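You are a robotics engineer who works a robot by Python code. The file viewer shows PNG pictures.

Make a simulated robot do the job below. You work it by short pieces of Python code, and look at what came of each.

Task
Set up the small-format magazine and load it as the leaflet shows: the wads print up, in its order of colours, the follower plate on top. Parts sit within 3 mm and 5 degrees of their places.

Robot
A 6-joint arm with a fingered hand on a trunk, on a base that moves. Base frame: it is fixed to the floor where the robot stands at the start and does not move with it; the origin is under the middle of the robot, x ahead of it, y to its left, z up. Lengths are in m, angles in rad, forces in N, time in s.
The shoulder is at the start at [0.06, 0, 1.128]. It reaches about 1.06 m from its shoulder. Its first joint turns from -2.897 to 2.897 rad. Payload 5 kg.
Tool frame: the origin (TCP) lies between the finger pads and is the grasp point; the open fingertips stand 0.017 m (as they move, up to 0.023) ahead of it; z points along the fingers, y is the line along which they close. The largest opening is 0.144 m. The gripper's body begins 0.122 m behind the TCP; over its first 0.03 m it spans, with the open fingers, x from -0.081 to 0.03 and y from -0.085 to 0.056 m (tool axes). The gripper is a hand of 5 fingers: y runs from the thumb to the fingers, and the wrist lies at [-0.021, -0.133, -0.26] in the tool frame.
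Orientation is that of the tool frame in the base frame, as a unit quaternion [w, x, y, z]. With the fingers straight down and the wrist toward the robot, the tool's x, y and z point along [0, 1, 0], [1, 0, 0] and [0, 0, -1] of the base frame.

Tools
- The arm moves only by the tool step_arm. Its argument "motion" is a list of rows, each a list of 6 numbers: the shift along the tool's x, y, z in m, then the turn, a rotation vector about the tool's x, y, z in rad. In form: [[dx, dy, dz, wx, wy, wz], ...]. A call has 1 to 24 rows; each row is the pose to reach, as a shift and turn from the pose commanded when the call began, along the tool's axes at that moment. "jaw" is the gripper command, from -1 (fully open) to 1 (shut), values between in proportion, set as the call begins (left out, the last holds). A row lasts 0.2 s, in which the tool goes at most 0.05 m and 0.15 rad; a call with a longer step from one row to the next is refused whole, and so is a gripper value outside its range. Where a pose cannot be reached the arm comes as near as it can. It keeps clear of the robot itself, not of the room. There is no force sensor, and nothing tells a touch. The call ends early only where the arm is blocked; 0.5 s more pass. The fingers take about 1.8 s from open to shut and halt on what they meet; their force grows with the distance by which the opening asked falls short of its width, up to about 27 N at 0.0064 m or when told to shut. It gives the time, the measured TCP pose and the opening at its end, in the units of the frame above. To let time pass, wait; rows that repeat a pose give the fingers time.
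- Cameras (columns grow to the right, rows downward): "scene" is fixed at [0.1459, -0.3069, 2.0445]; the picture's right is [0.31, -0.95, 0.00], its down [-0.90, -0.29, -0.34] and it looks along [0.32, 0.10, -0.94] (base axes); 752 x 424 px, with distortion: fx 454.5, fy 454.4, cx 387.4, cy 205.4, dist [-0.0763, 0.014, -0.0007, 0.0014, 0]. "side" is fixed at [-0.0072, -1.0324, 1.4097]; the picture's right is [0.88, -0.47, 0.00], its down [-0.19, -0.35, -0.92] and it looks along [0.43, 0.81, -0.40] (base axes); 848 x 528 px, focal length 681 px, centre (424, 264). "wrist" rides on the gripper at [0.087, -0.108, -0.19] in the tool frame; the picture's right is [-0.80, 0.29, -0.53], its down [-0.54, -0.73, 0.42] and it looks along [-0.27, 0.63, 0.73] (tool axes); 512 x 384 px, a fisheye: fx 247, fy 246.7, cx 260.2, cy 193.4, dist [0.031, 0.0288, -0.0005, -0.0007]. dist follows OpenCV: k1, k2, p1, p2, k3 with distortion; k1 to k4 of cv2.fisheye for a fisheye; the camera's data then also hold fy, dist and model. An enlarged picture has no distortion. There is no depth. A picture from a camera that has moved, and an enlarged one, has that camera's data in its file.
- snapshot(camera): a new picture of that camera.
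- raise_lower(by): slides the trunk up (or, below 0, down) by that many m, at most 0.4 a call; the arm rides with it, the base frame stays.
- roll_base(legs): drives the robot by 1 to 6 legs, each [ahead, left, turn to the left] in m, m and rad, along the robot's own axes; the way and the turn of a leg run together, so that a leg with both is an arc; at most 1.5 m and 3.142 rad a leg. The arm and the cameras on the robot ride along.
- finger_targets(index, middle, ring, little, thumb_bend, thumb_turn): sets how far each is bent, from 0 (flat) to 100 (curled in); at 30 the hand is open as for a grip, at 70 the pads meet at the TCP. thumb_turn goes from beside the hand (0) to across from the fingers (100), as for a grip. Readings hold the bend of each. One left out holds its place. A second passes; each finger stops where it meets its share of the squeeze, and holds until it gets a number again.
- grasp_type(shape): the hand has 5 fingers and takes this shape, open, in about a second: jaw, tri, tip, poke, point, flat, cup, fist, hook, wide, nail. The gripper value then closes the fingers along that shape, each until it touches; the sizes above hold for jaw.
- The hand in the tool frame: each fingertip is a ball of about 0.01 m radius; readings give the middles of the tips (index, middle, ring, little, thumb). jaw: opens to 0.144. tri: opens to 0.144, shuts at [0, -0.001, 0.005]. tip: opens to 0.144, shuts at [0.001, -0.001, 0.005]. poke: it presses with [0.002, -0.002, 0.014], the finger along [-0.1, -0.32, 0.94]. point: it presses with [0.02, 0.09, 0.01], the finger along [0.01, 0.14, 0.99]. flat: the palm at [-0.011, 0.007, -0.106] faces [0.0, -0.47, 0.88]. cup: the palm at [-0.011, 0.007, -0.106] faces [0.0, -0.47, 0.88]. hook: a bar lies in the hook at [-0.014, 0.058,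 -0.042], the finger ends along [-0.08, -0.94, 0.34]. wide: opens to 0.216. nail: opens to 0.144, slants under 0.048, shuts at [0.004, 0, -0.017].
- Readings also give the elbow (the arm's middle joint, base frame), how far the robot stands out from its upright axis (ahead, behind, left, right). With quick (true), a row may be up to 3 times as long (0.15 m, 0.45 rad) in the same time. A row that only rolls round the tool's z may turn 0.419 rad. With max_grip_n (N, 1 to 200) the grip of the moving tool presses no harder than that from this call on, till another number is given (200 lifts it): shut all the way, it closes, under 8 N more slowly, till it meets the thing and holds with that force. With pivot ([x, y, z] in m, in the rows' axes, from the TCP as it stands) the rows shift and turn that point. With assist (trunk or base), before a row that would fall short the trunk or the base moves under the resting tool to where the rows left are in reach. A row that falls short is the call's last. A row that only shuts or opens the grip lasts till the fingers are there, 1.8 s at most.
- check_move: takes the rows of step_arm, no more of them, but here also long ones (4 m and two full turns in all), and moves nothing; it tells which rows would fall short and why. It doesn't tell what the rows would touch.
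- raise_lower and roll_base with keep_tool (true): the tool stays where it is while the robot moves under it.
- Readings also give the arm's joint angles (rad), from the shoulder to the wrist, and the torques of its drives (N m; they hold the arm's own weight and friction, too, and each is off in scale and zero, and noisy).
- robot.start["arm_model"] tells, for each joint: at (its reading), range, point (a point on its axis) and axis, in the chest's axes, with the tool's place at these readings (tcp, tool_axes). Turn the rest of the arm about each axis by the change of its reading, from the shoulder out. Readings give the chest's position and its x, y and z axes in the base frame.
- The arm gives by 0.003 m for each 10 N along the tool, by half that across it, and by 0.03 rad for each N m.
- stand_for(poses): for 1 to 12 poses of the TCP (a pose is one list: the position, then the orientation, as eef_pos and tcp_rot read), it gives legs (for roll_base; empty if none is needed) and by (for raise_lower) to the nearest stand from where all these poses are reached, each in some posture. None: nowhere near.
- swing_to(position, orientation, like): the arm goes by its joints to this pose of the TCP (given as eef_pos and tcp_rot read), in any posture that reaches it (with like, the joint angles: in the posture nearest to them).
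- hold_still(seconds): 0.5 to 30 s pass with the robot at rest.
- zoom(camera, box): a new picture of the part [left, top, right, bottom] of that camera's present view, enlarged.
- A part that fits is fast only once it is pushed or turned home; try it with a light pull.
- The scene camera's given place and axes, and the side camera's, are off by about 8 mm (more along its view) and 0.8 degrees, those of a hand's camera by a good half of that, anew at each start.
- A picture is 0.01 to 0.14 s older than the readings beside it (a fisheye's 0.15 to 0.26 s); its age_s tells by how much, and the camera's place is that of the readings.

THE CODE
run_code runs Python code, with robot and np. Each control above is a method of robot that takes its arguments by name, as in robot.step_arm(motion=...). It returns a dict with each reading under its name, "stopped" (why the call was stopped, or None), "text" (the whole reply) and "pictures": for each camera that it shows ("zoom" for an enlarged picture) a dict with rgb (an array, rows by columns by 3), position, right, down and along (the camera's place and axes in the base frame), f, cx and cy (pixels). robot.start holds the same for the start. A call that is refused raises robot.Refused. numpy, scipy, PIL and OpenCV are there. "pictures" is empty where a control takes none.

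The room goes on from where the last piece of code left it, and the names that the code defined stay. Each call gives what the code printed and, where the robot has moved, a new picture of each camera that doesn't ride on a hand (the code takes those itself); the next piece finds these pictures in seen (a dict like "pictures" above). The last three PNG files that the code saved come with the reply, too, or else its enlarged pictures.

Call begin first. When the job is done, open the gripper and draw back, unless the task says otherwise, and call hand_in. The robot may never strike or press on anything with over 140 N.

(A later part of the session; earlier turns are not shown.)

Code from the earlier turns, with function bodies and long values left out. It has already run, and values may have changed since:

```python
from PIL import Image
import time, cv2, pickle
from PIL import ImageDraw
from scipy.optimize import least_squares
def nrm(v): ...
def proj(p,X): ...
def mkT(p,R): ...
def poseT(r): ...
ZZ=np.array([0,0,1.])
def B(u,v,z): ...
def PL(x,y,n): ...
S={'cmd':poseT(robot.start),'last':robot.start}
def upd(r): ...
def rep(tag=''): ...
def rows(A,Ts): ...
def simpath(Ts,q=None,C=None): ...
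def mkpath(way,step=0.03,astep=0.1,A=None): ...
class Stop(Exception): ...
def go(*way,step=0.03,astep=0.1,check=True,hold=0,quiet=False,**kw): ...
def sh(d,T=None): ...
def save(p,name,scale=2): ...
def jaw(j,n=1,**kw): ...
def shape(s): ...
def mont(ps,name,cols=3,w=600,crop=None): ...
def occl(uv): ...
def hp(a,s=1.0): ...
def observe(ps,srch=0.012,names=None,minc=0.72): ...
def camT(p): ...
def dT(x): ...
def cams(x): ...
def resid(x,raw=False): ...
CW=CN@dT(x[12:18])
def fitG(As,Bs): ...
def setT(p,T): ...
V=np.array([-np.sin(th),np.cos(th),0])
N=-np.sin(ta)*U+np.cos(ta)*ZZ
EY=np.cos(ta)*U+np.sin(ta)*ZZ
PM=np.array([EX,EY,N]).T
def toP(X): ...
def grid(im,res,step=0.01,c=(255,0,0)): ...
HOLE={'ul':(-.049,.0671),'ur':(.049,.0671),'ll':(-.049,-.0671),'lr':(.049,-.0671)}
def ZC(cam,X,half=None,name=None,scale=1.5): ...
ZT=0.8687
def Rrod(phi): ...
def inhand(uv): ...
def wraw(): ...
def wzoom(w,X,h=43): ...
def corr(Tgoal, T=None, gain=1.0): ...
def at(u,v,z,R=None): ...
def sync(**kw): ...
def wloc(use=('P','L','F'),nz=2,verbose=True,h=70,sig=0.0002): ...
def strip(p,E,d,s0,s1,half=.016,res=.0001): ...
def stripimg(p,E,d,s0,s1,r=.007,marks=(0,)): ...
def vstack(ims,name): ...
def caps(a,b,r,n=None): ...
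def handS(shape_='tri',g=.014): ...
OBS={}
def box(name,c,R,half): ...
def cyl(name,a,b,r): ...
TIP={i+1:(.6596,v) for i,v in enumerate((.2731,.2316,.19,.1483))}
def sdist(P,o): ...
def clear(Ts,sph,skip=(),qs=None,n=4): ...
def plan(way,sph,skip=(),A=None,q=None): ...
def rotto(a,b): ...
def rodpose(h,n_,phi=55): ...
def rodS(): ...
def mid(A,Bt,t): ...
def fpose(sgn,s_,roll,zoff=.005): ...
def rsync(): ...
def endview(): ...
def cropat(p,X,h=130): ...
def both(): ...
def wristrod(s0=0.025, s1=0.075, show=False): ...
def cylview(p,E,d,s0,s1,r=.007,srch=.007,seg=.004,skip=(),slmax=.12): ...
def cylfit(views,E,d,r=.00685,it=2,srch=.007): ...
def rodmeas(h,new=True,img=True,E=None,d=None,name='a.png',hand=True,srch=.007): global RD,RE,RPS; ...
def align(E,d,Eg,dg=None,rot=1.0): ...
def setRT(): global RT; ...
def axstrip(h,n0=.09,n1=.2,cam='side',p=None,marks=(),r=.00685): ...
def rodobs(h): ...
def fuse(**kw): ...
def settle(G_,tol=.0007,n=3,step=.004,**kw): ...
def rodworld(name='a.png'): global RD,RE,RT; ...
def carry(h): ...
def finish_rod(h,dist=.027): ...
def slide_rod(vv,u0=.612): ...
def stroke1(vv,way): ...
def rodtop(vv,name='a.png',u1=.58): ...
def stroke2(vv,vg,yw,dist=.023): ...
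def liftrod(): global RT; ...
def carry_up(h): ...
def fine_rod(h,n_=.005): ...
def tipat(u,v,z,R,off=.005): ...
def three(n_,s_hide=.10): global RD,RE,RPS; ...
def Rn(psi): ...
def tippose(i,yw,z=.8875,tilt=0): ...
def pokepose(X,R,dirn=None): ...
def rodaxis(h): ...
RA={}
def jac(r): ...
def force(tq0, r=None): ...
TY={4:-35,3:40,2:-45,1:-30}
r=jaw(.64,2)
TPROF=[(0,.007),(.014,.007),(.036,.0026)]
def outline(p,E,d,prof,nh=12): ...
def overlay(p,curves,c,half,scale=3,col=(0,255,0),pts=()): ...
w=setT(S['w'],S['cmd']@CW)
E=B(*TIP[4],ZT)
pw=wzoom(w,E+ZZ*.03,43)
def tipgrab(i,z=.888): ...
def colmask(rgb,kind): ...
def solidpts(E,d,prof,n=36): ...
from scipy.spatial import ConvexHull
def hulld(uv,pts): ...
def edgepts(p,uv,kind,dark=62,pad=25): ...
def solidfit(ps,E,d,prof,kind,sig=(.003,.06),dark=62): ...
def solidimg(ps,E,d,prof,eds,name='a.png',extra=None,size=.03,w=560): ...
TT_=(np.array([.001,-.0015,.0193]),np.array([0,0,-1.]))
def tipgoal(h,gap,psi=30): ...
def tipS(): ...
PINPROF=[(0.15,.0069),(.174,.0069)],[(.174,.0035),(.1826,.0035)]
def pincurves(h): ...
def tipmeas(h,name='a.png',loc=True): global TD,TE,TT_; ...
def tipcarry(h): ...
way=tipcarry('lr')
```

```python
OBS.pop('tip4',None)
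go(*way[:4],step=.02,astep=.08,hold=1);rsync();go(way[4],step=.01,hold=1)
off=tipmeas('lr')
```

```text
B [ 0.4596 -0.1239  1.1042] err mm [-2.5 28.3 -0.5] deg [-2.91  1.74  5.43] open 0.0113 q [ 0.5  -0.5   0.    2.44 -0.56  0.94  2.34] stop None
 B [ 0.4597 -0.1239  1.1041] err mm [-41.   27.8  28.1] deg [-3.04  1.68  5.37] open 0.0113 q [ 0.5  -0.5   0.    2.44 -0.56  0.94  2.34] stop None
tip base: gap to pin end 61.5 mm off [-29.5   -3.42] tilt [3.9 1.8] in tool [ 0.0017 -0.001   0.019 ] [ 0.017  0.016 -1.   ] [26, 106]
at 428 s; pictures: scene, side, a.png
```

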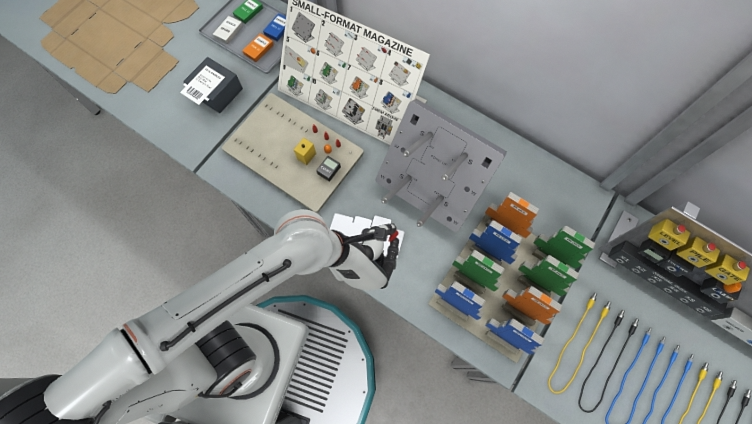

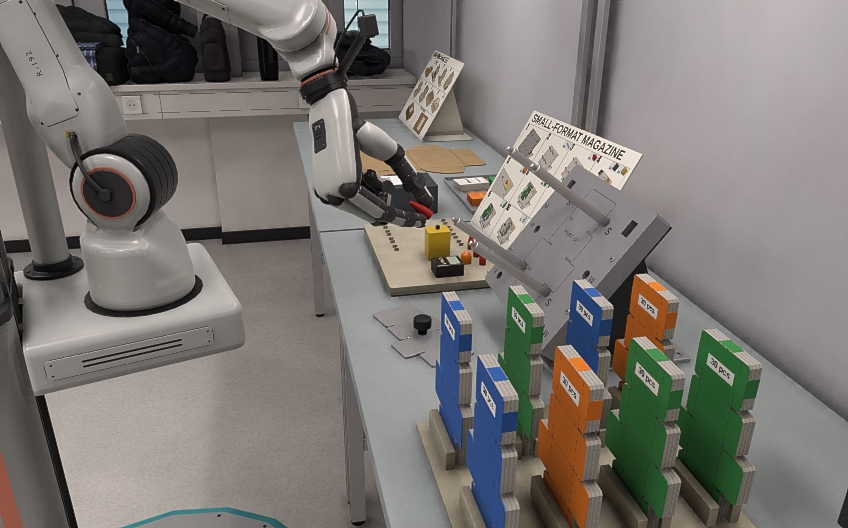

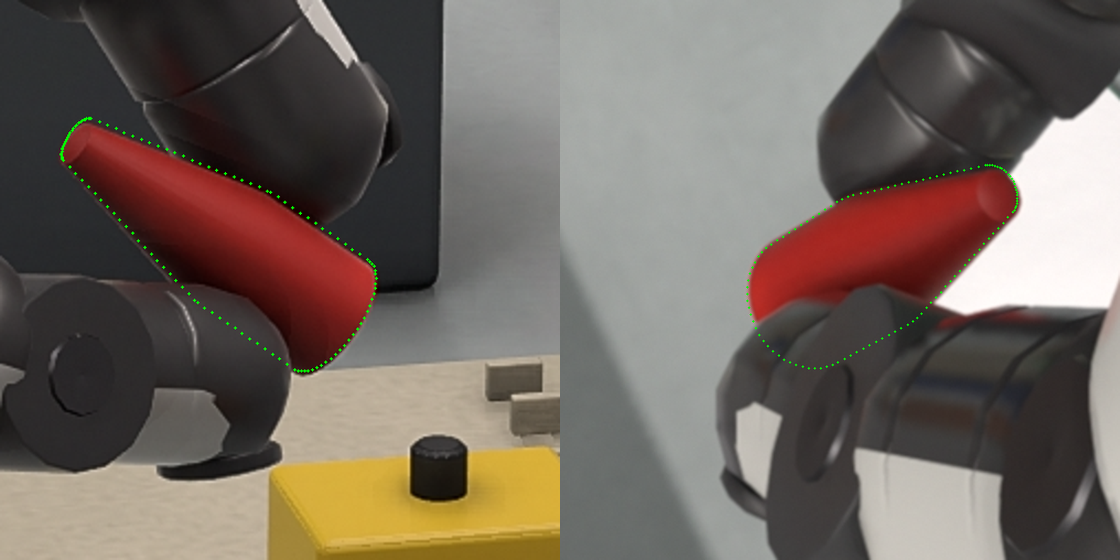

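```python
print(S['last']['text'])
rsync()
def cm(way):
    r=robot.check_move(motion=rows(S['cmd'],way));print(r['text']);return r
r=cm([tipgoal('lr',.012)])
r=cm([sh(-N*.04),tipgoal('lr',.012)])
```

```text
clock: 428.1
eef_pos: [0.4098, -0.2423, 1.1041]
tcp_rot: [-0.167, 0.745, -0.506, 0.402]
opening: 0.0113
shape: tip
bend: [67.0, 100.0, 100.0, 100.0, 66.0, 100.0]
fingertips: [[0.0009, 0.0137, 0.0057], [-0.0118, -0.0044, -0.0815], [-0.0359, -0.0078, -0.0902], [-0.0523, -0.0082, -0.0982], [0.0001, -0.0169, 0.0039]]
joint angles: [0.501, -0.501, 0.0, 2.445, -0.56, 0.937, 2.342]
joint torques: [-0.72, -7.06, -0.44, -14.14, -1.44, -1.69, 0.33]
elbow: [-0.0584, 0.0677, 1.456]
out of reach, approached as far as the arm can: row 1 (row 1: the arm would meet the robot's body; short by 0.009 m and 0.017 rad)
joints allow a turn about the tool's z of: [0.0, -0.349]
trunk travel left (down, up): [-0.537, 0.053]
robot x, y, heading: [-0.0011, -0.0, 0.002]
stands out: [0.441, 0.319, 0.319, 0.319]
chest position: [0.0001, 0.0008, 1.1284]
chest axes: [[1.0, 0.0, 0.0001], [0.0, 1.0, -0.0002], [-0.0001, 0.0002, 1.0]]
would fall short: row 1 (row 1: the arm would meet the robot's body; short by 0.057 m and 0.105 rad; another posture of the arm reaches the last pose; with assist the robot looks for a place from which the rows are in reach)
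fingertips at the last pose, as now bent (base frame): [[0.437, -0.286, 1.062], [0.381, -0.248, 1.121], [0.376, -0.223, 1.12], [0.369, -0.207, 1.118], [0.456, -0.274, 1.084]]
every row is in reach
fingertips at the last pose, as now bent (base frame): [[0.437, -0.286, 1.062], [0.381, -0.248, 1.121], [0.376, -0.223, 1.12], [0.369, -0.207, 1.118], [0.456, -0.274, 1.084]]
at 428 s; pictures: scene, side
```

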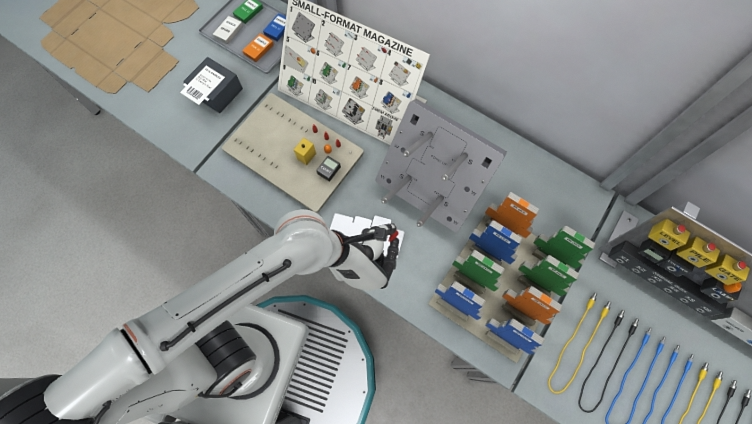

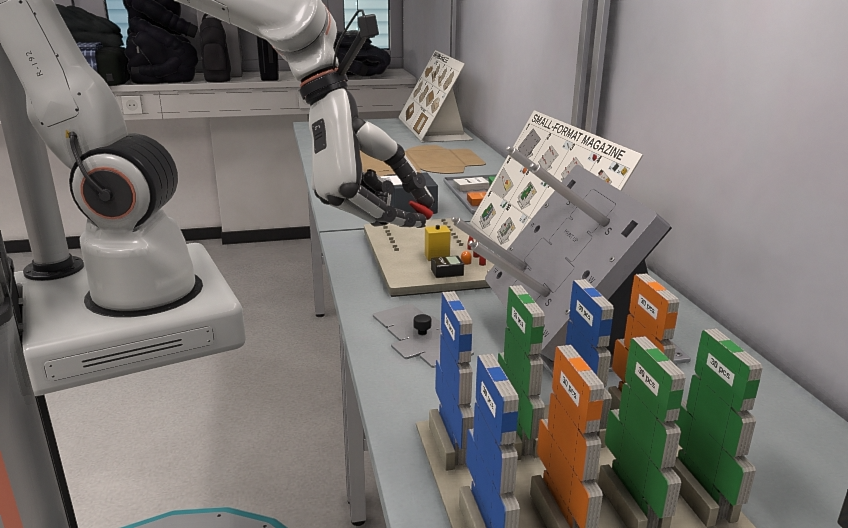

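```python
def go(*way,step=0.03,astep=0.1,check=True,hold=0,quiet=False,**kw):
    Ts=mkpath(way,step,astep)+[way[-1]]*hold
    if check:
        ok,i,q,e,qs=simpath(Ts)
        if not ok: raise Stop(f'path fails at {i}/{len(Ts)} q={q.round(2)} e={e:.4f}')
        q2=np.array(qs)[:,1]
        if q2.min()<min(-.44,S['last']['joint angles'][1]-.005): raise Stop(f'elbow near post {q2.min():.2f} at {q2.argmin()}/{len(Ts)}')
    for i in range(0,len(Ts),24):
        ch=Ts[i:i+24]
        r=upd(robot.step_arm(motion=rows(S['cmd'],ch),**kw)); S['cmd']=ch[-1]
        kw={}
        if r['stopped'] or 'out of reach' in r['text']:
            print(r['text']); rep('STOPPED');rsync(); raise Stop(r['stopped'] or 'short')
    if not quiet: rep()
    return r
go(sh(-N*.035),tipgoal('lr',.012),step=.01,hold=1)
off=tipmeas('lr')
```

```text
B [ 0.5    -0.1503  1.0741] err mm [-1.   0.1 -1.9] deg [ 0.43  0.05 -0.12] open 0.0113 q [ 0.53 -0.31  0.    2.38 -0.55  0.8   2.53] stop None
tip base: gap to pin end 12.2 mm off [ 0.84 -2.  ] tilt [ 0.2 -0.4] in tool [ 0.0017 -0.001   0.0188] [ 0.015  0.024 -1.   ] [108, 105]
at 430 s; pictures: scene, side, a.png
```

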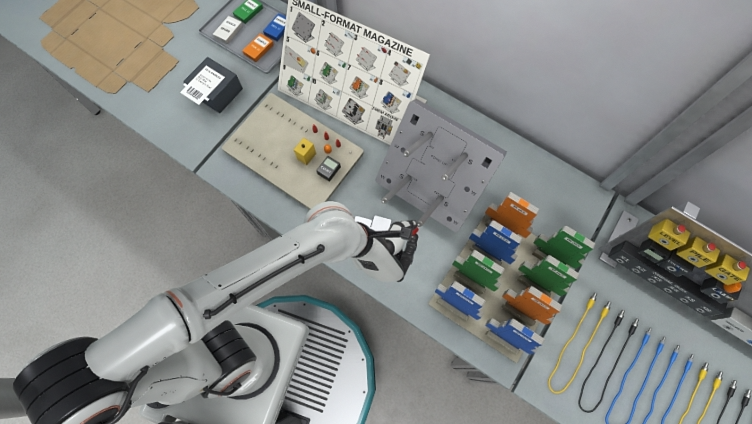

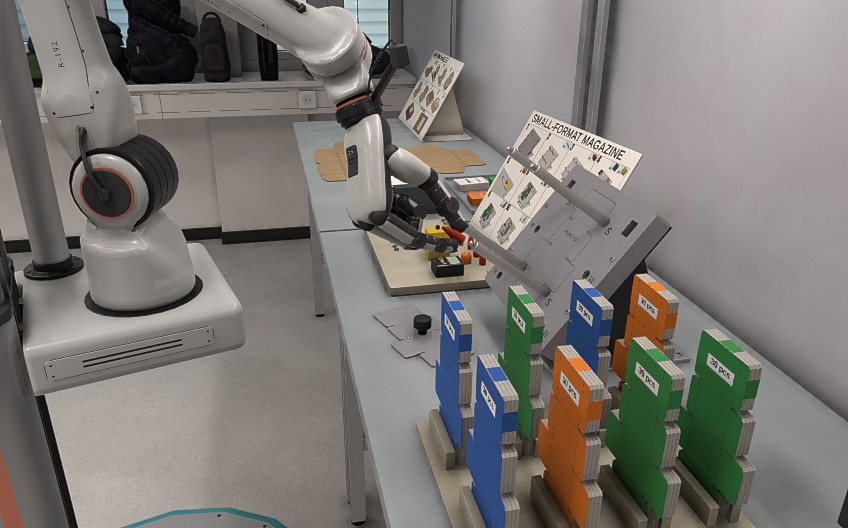

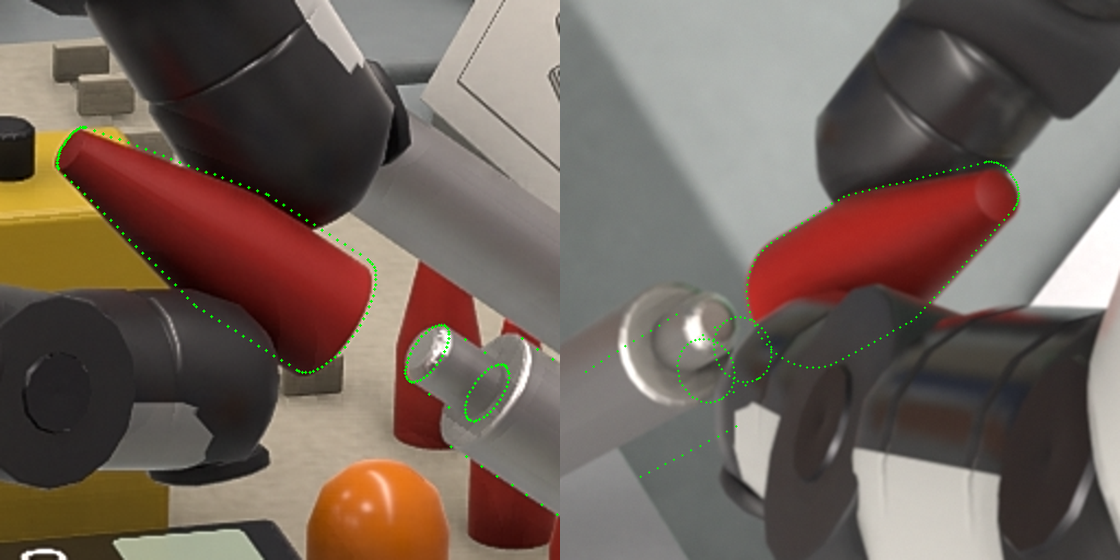

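```python
def rodaxis3(h,name='b.png',wrist=True):
    E,d=RA[h];ps=[ZC('scene',E+d*.1),ZC('side',E+d*.11)]
    vw=[(ps[0],.035,.16),(ps[1],.035 if h!='ul' else .135,.17)]
    if wrist: ps.append(wzoom(S['w'],E+d*.11,50));vw.append((ps[2],.04,.165))
    E,d,rs=cylfit(vw,E,d,srch=.005);RA[h]=(E,d)
    print(h,'axis at plate',((toP(E+d*.029)[:2]-HOLE[h])*1000).round(2),'at end',((toP(E+d*.174)[:2]-HOLE[h])*1000).round(2),rs.round(2))
    vstack([stripimg(p,E,d,.02,.22,r=.00685,marks=(.029,.174,.1826)) for p in ps],name)
rodaxis3('lr')
```

```text
lr axis at plate [2.19 0.15] at end [ 3.39 -3.5 ] [ 1.89  2.05 -0.15 -0.13 -2.01 -1.85]
at 430 s; pictures: b.png
```

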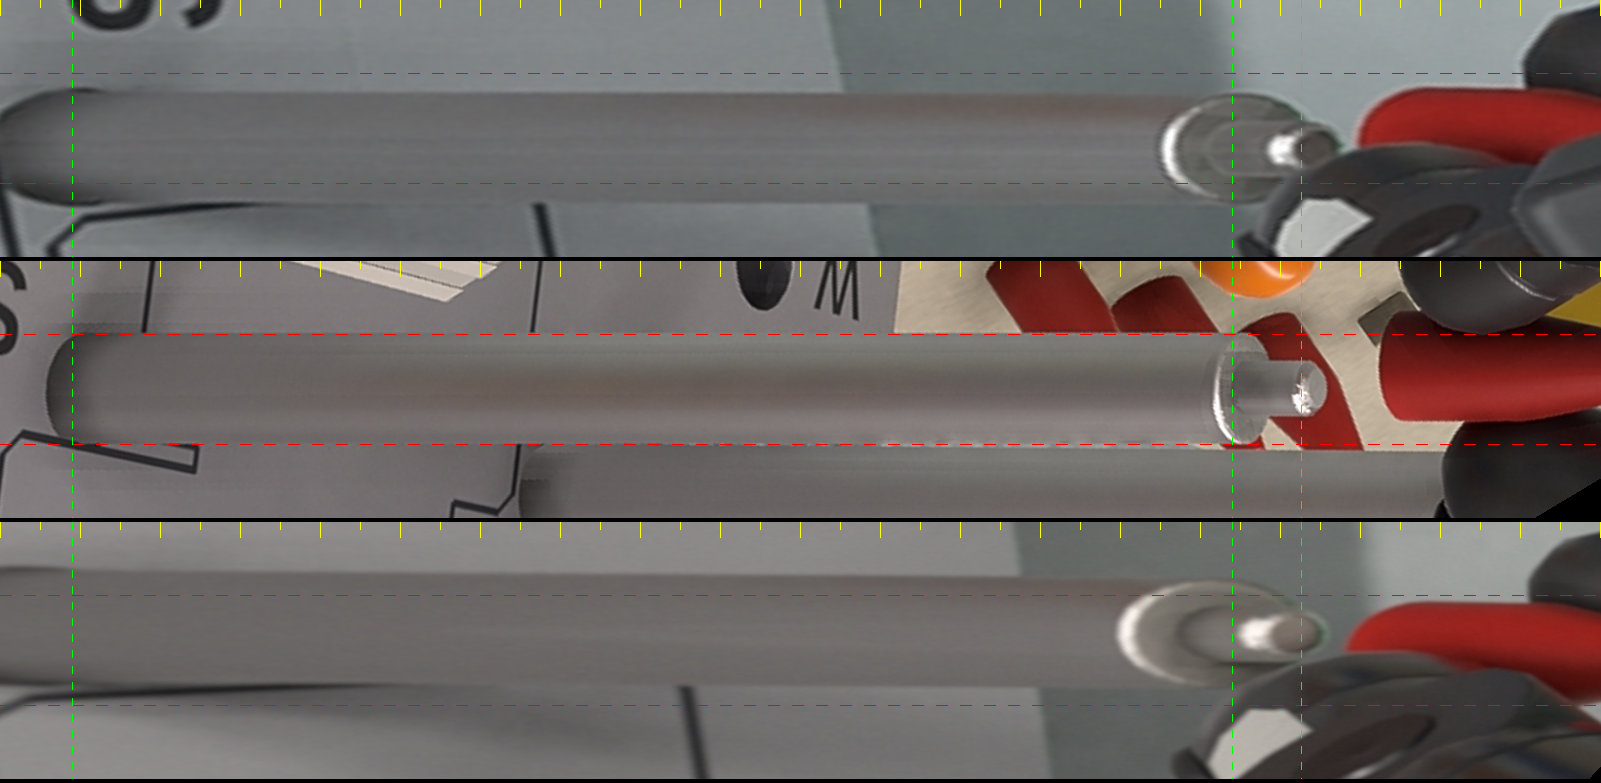

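```python
def WS():
    if S.get('still') is not S['last']:
        S['still']=upd(robot.hold_still(seconds=0.5))
    S['wr']=robot.snapshot(camera='wrist')['pictures']['wrist'];return S['wr']
T=wloc(use=('P',))
rodaxis3('lr');off=tipmeas('lr')
```

```text
wloc n=17 res=0.08 true B [ 0.4995 -0.15    1.0742] true-cmd mm [-1.5  0.4 -1.8] deg [ 0.37  0.03 -0.18]
lr axis at plate [-0.14 -0.39] at end [ 0.71 -4.09] [ 0.09  0.16 -0.01 -0.01 -0.1  -0.15]
tip base: gap to pin end 12.2 mm off [ 0.28 -2.36] tilt [0.2 0.5] in tool [ 0.0016 -0.0009  0.0189] [ 0.019  0.008 -1.   ] [108, 101]
at 431 s; pictures: scene, side, b.png, a.png
```

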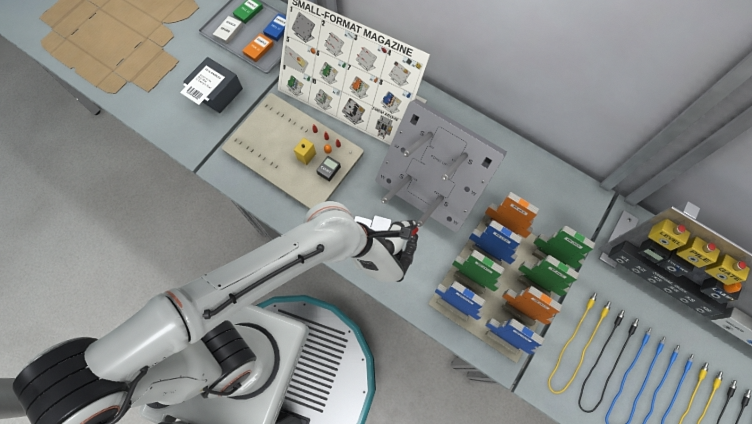

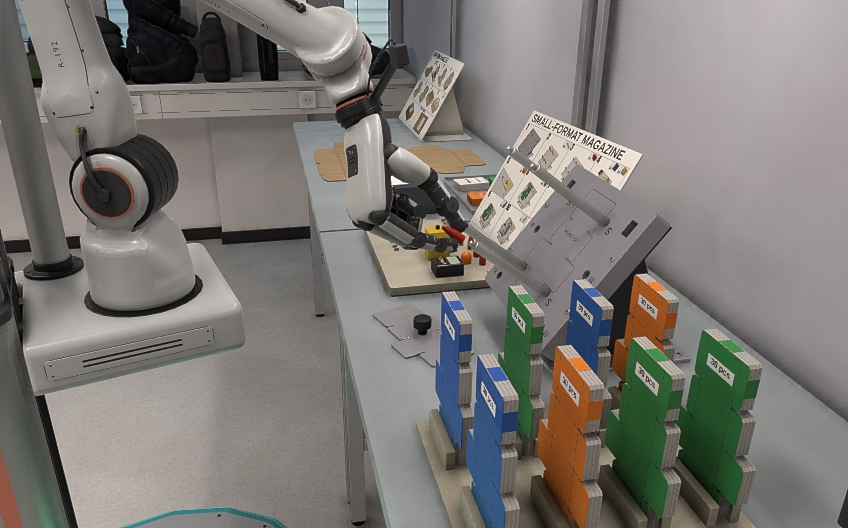

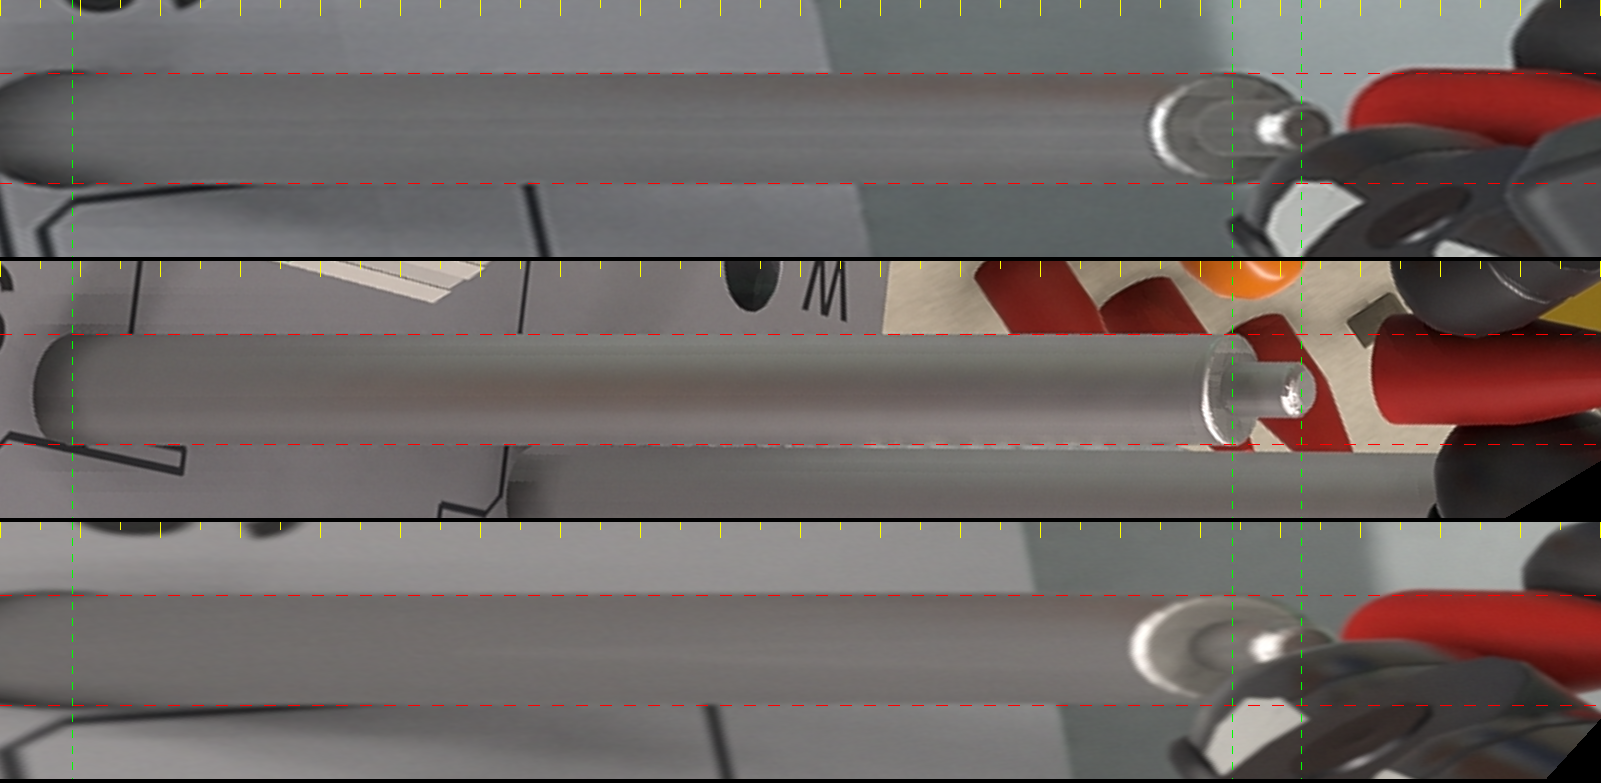

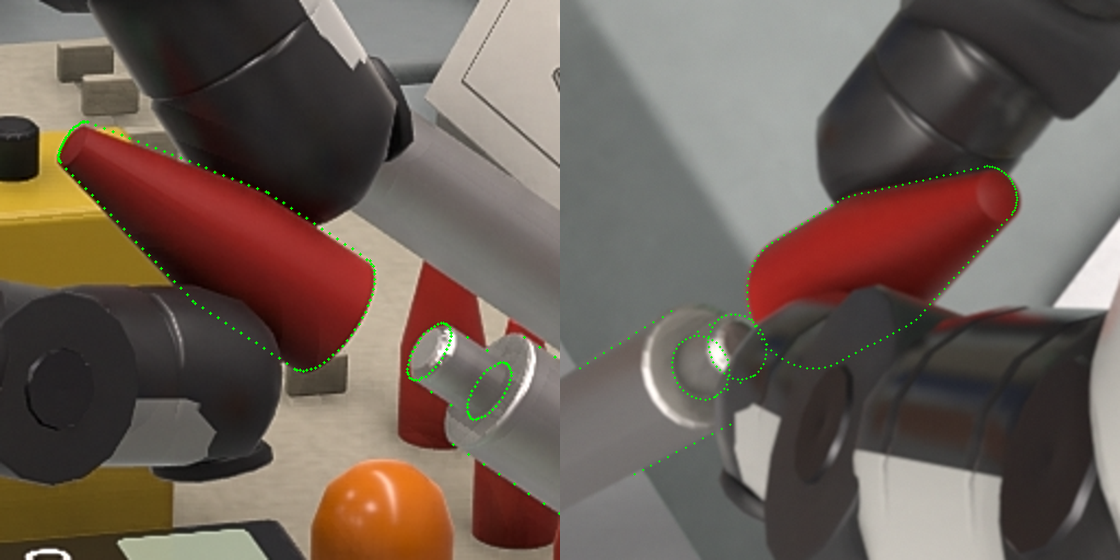

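```python
def tipalign(h,gap=.0025):
    E0,d0=RA[h]
    for k in range(4):
        go(align(TE,TD,E0+d0*(.1826+gap),d0,rot=.7),step=.003,astep=.02,hold=1,quiet=True)
        off=tipmeas(h)
        if np.hypot(*off[:2])<.0006: return off
    raise Stop('not aligned')
def tippush(h,off,extra=.0):
    E0,d0=RA[h];gap=(TE-E0)@d0-.1826;tq0=S['last']['joint torques']
    go(sh(-d0*(gap+.003)-PM@np.r_[off[:2]*.5,0]),step=.0012,hold=1,quiet=True);print('F',(force(tq0)@PM).round(1))
    tipmeas(h,'b.png');return tq0
off=tipalign('lr');tq0=tippush('lr',off)
```

```text
tip base: gap to pin end 2.2 mm off [-0.11  0.73] tilt [ 0.1 -1.4] in tool [ 0.0019 -0.0014  0.0193] [ 0.008  0.029 -1.   ] [157, 100]
tip base: gap to pin end 3.0 mm off [0.72 0.04] tilt [0.2 0. ] in tool [ 0.0017 -0.0011  0.0194] [ 0.011  0.025 -1.   ] [157, 107]
tip base: gap to pin end 2.4 mm off [-0.8   0.08] tilt [ 0.1 -0.1] in tool [ 0.0018 -0.0012  0.0192] [ 0.01   0.027 -1.   ] [158, 103]
tip base: gap to pin end 2.3 mm off [ 0.42 -0.38] tilt [0.2 0.2] in tool [ 0.0017 -0.0011  0.0192] [ 0.014  0.024 -1.   ] [154, 104]
F [-0.7 -0.2 -0.1]
tip base: gap to pin end -2.2 mm off [0.68 0.01] tilt [-0.1 -4.3] in tool [ 0.0026 -0.0003  0.0186] [-0.028  0.088 -0.996] [108, 106]
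at 437 s; pictures: scene, side, a.png, b.png
```

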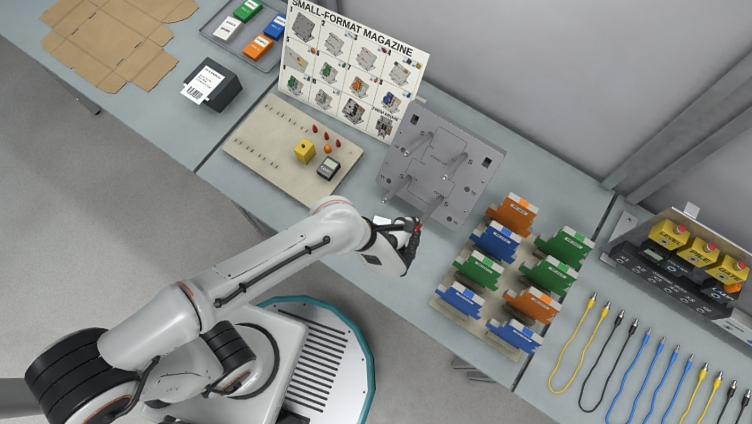

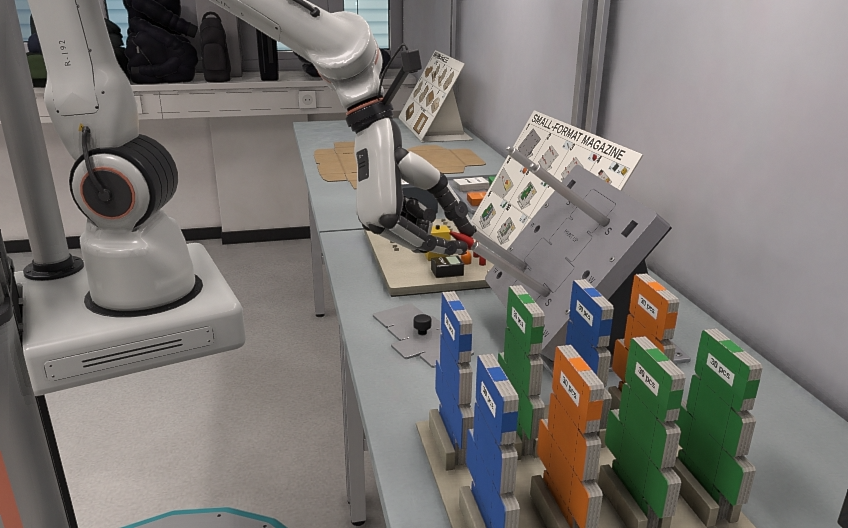

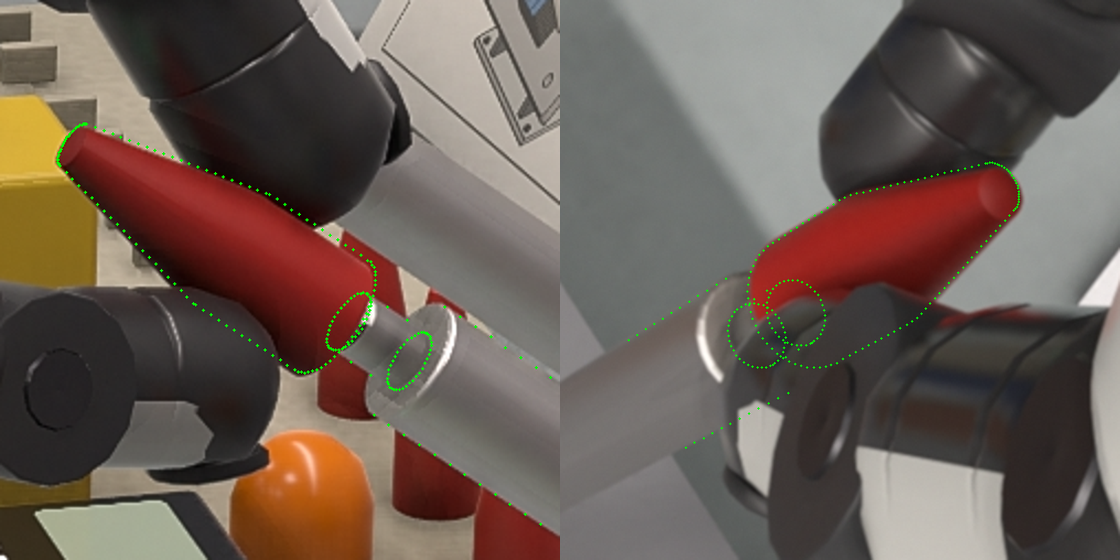

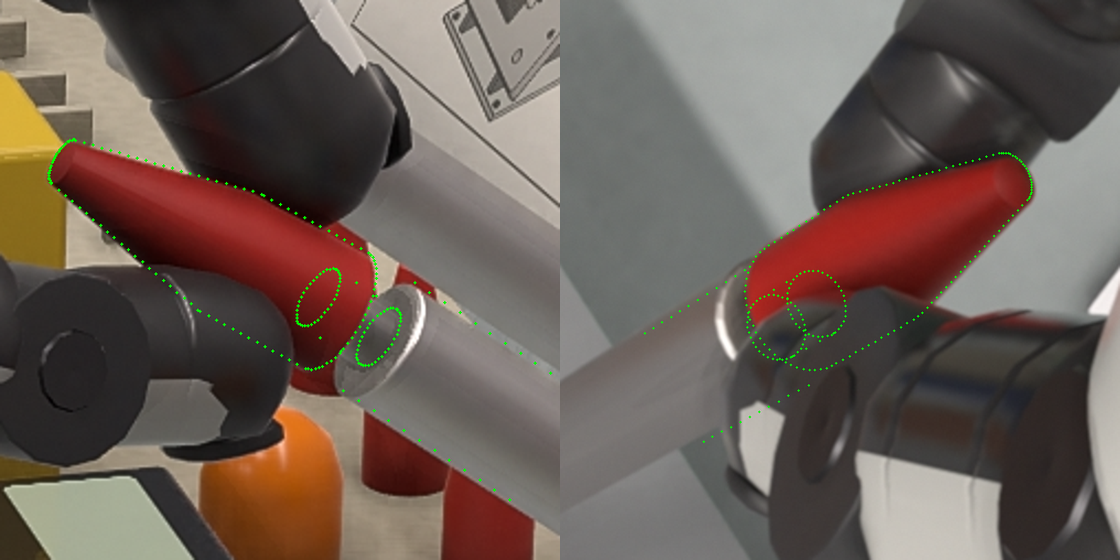

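```python
d0=RA['lr'][1]
go(sh(EY*.001-d0*.002),step=.001,hold=1,quiet=True);tipmeas('lr','a.png')
go(sh(-d0*.0045),step=.001,hold=1,quiet=True);print('F',(force(tq0)@PM).round(1));tipmeas('lr','b.png')
```

```text
tip base: gap to pin end -2.5 mm off [0.89 0.52] tilt [-0.5 -4.3] in tool [ 0.0027 -0.0003  0.018 ] [-0.036  0.085 -0.996] [106, 99]
F [-1.2  0.5 -2.7]
tip base: gap to pin end -4.3 mm off [0.48 0.63] tilt [ 0.2 -3.5] in tool [ 0.0025 -0.0004  0.0154] [-0.017  0.08  -0.997] [105, 103]
at 441 s; pictures: scene, side, a.png, b.png
```

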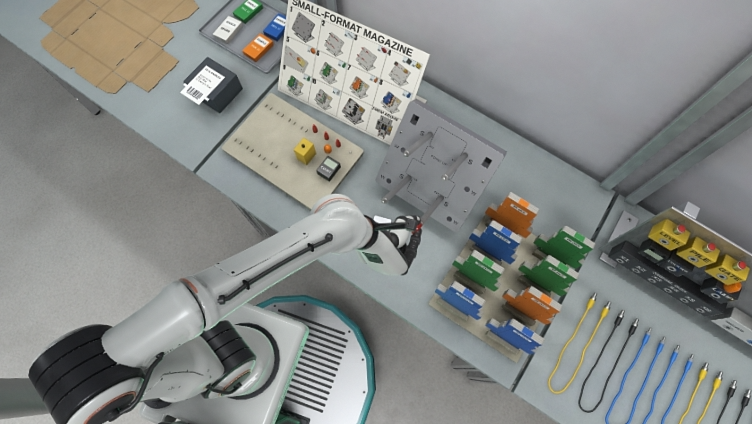

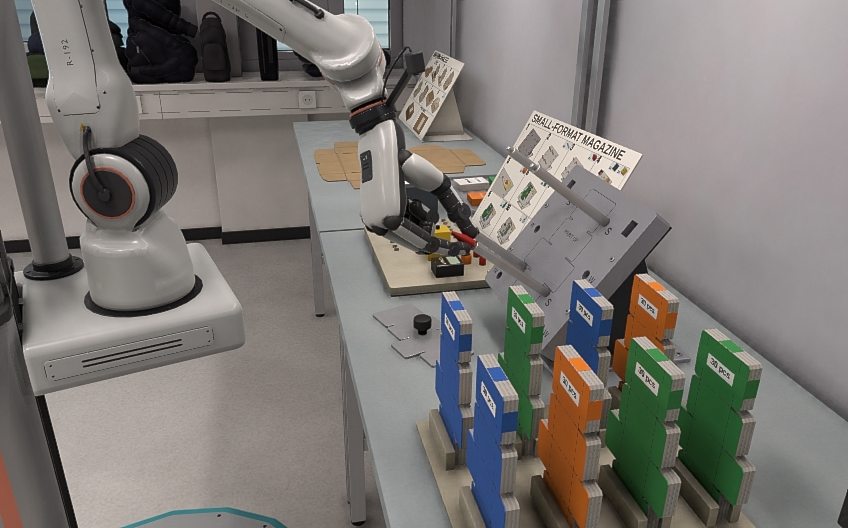

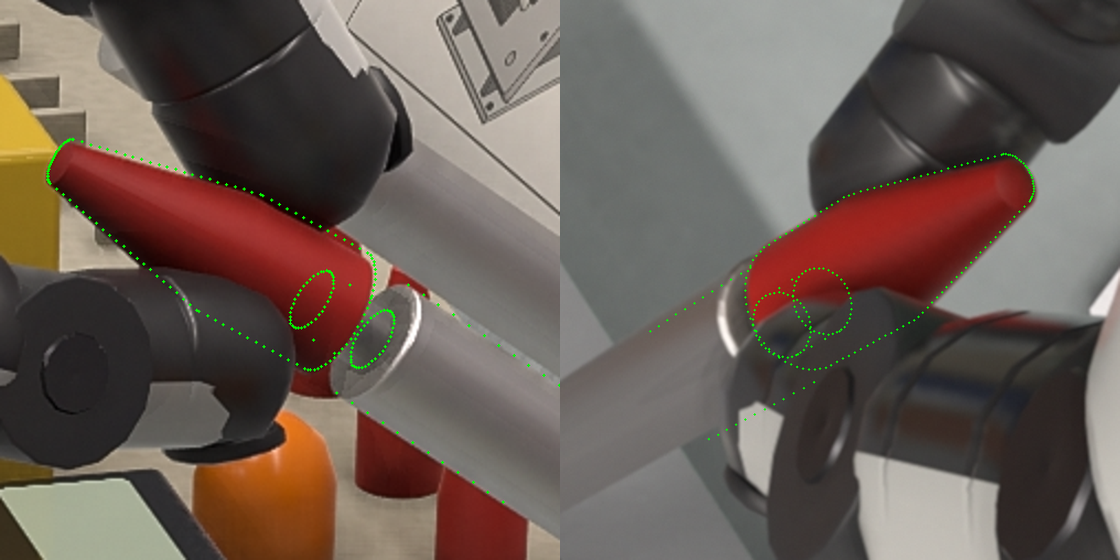

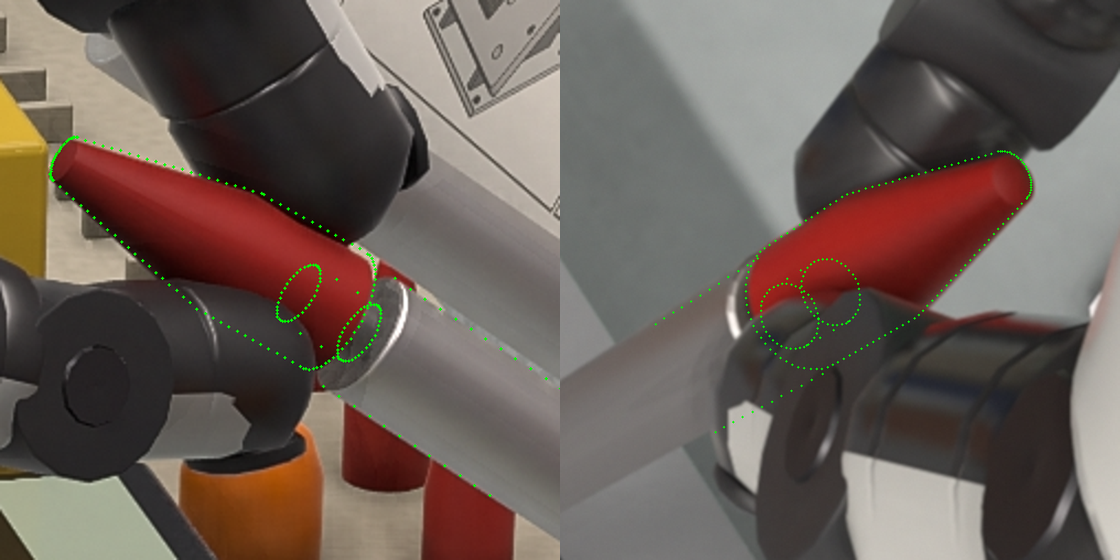

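```python
E0,d0=RA['lr']
go(align(TE,TD,E0+d0*((TE-E0)@d0),d0),step=.001,astep=.015,hold=1,quiet=True);tipmeas('lr','a.png')
r=jaw(1,2,max_grip_n=10)
for k in range(2):
    go(sh(-d0*.003),step=.001,hold=1,quiet=True);print('F',(force(tq0)@PM).round(1));tipmeas('lr','b.png')
```

```text
tip base: gap to pin end -4.3 mm off [-0.74  0.64] tilt [-0.7 -2.6] in tool [ 0.0028 -0.0007  0.015 ] [-0.052  0.111 -0.992] [87, 155]
F [-2.   0.1 -3.6]
tip base: gap to pin end -4.8 mm off [0.08 0.3 ] tilt [-0.9 -4.7] in tool [ 0.0033 -0.0002  0.0143] [-0.073  0.14  -0.987] [71, 127]
F [-1.6 -0.3 -4.2]
tip base: gap to pin end -8.1 mm off [0.49 0.28] tilt [ 1.  -2.6] in tool [ 0.0035 -0.0002  0.0141] [-0.026  0.126 -0.992] [88, 128]
at 446 s; pictures: scene, side, a.png, b.png
```

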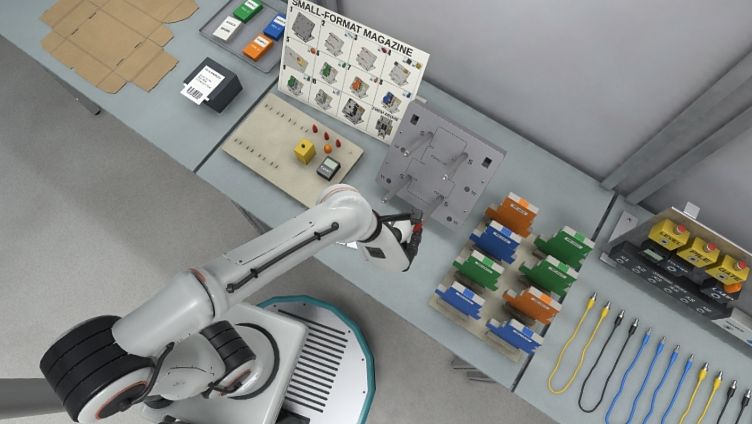

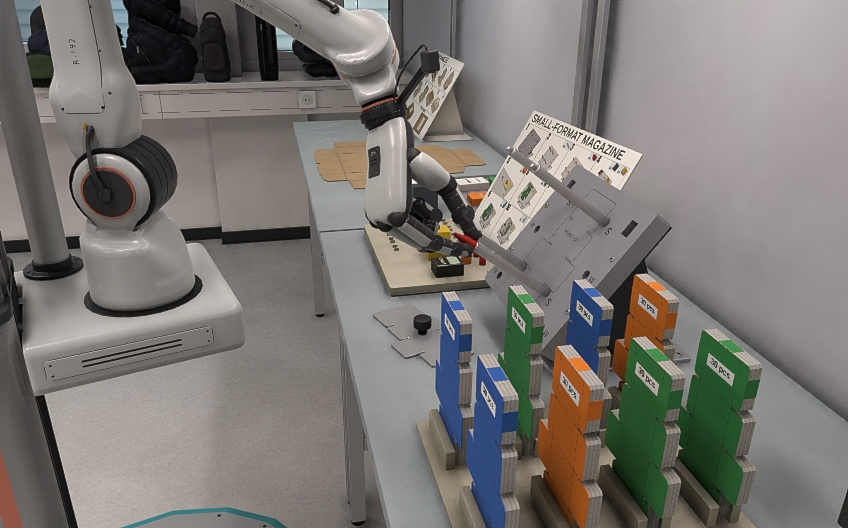

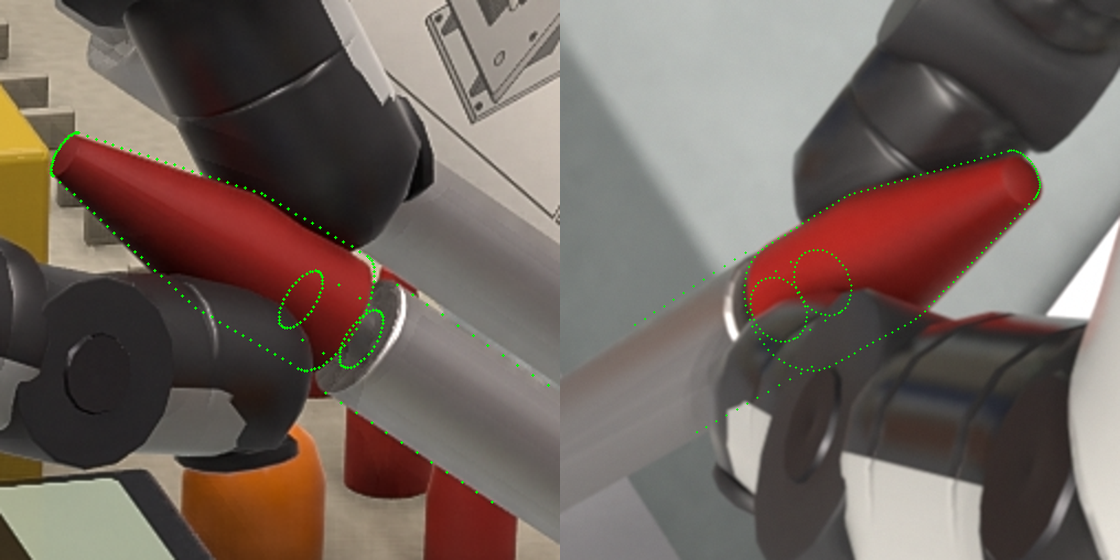

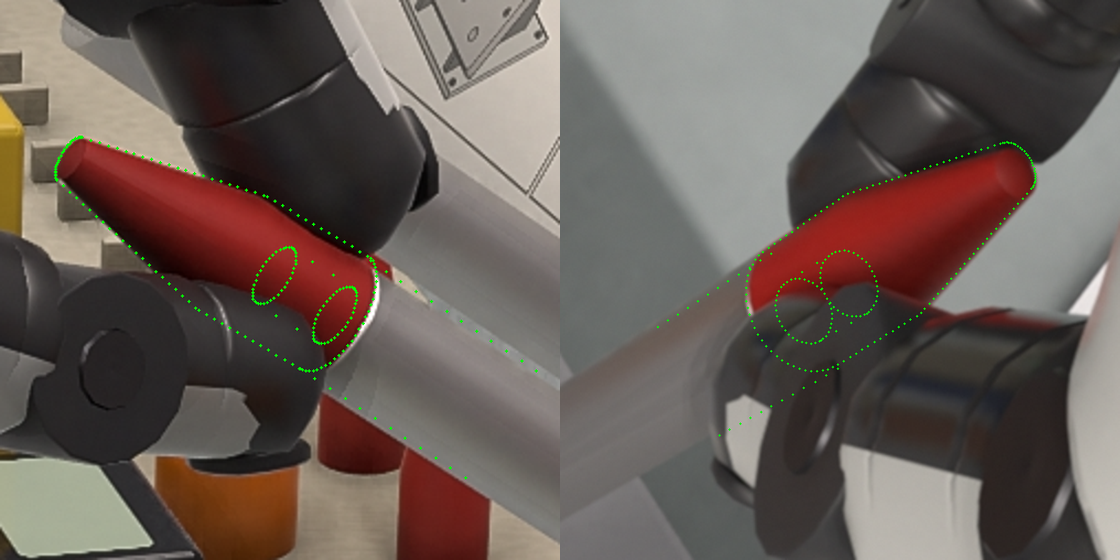

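```python
def tipcheck(h,name='a.png'):
    rodaxis3(h,'b.png',wrist=False);E0,d0=RA[h];E=E0+d0*.174
    ps=[ZC('side',E),ZC('scene',E)]
    E,d,eds=solidfit(ps,E,d0,TPROF,'red');s_=(E-E0)@d0
    print(h,'tip base above shoulder %.2f mm'%((s_-.174)*1000),'off',(((E-E0-d0*s_)@PM)[:2]*1000).round(2),'tilt',np.degrees(((d-d0)@PM)[:2]).round(1))
    solidimg(ps,E,d,TPROF,eds,name,pincurves(h))
def tiprelease(h):
    d0=RA[h][1];r=jaw(.6,2)
    go(sh(d0*.035),step=.008,quiet=True)
    go(sh(d0*.01+V*.12+ZZ*.03),step=.025,hold=1)
    cyl('T'+h,PL(HOLE[h][0],HOLE[h][1]-.003,.15),PL(HOLE[h][0],HOLE[h][1]-.004,.176),.007)
go(sh(-d0*.001),step=.001,hold=1,quiet=True)
tiprelease('lr');tipcheck('lr')
```

```text
B [ 0.4885 -0.0295  1.1179] err mm [-1.2 -0.  -0.3] deg [ 0.13 -0.17 -0.15] open 0.0264 q [ 0.13 -0.36  0.    2.29 -0.75  1.21  2.76] stop None
lr axis at plate [-0.25 -0.41] at end [ 0.61 -4.1 ] [ 0. -0. -0.  0.]
lr tip base above shoulder 0.27 mm off [0.09 0.21] tilt [ 0.6 -0.3]
at 451 s; pictures: scene, side, b.png, a.png
```

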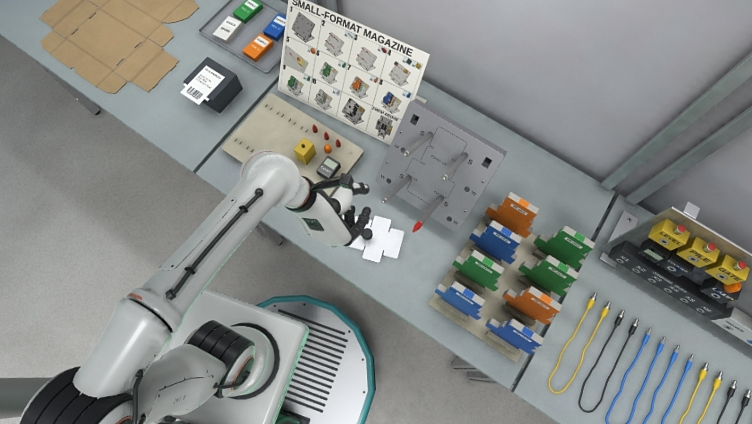

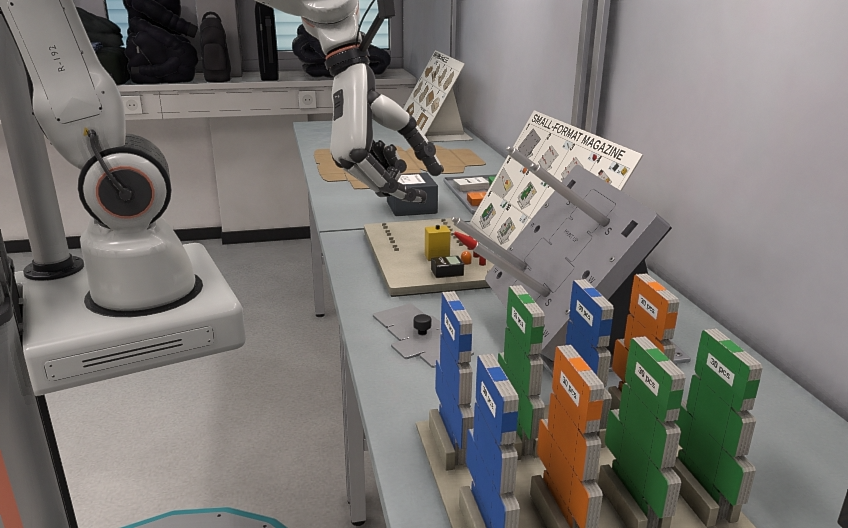

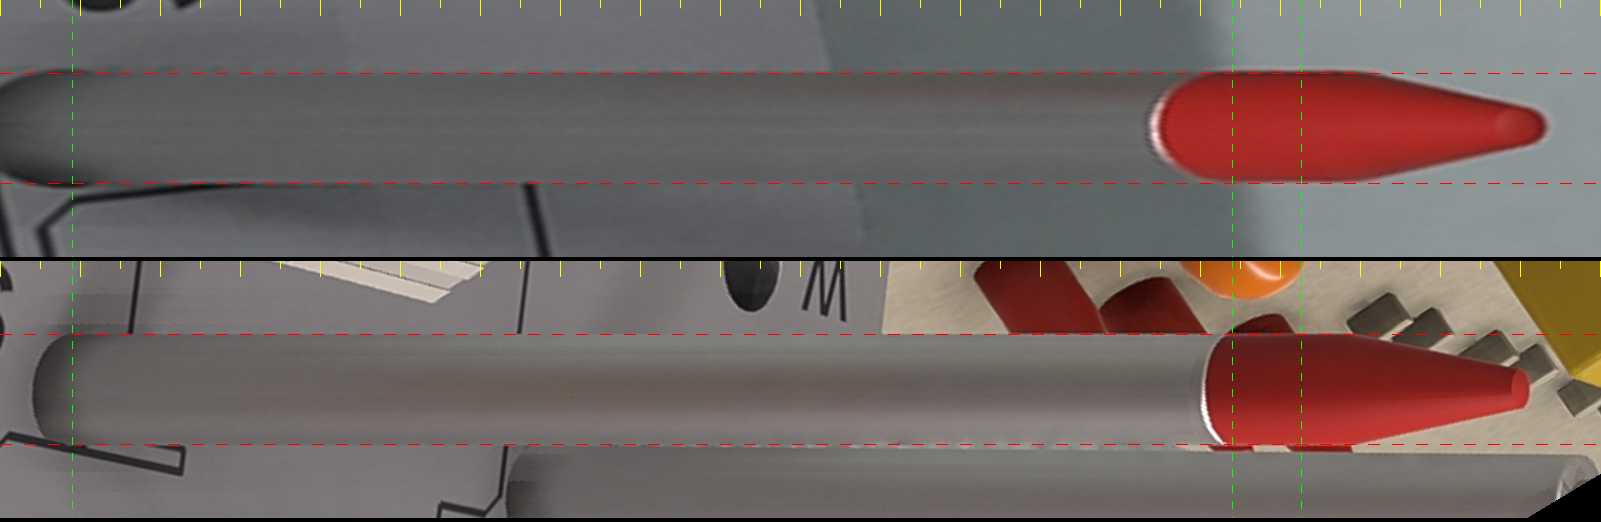

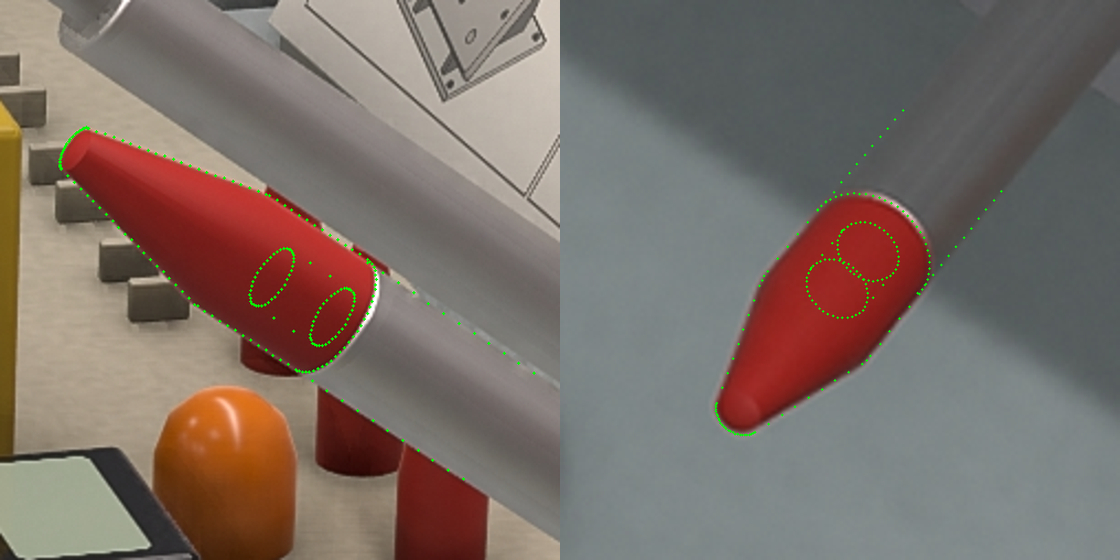

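```python
import inspect
a=robot.snapshot(camera='scene')['pictures']['scene'];b=robot.snapshot(camera='side')['pictures']['side']
save(a,'a.png',2);save(b,'b.png',1.6)
```

```text
at 451 s; pictures: a.png, b.png
```

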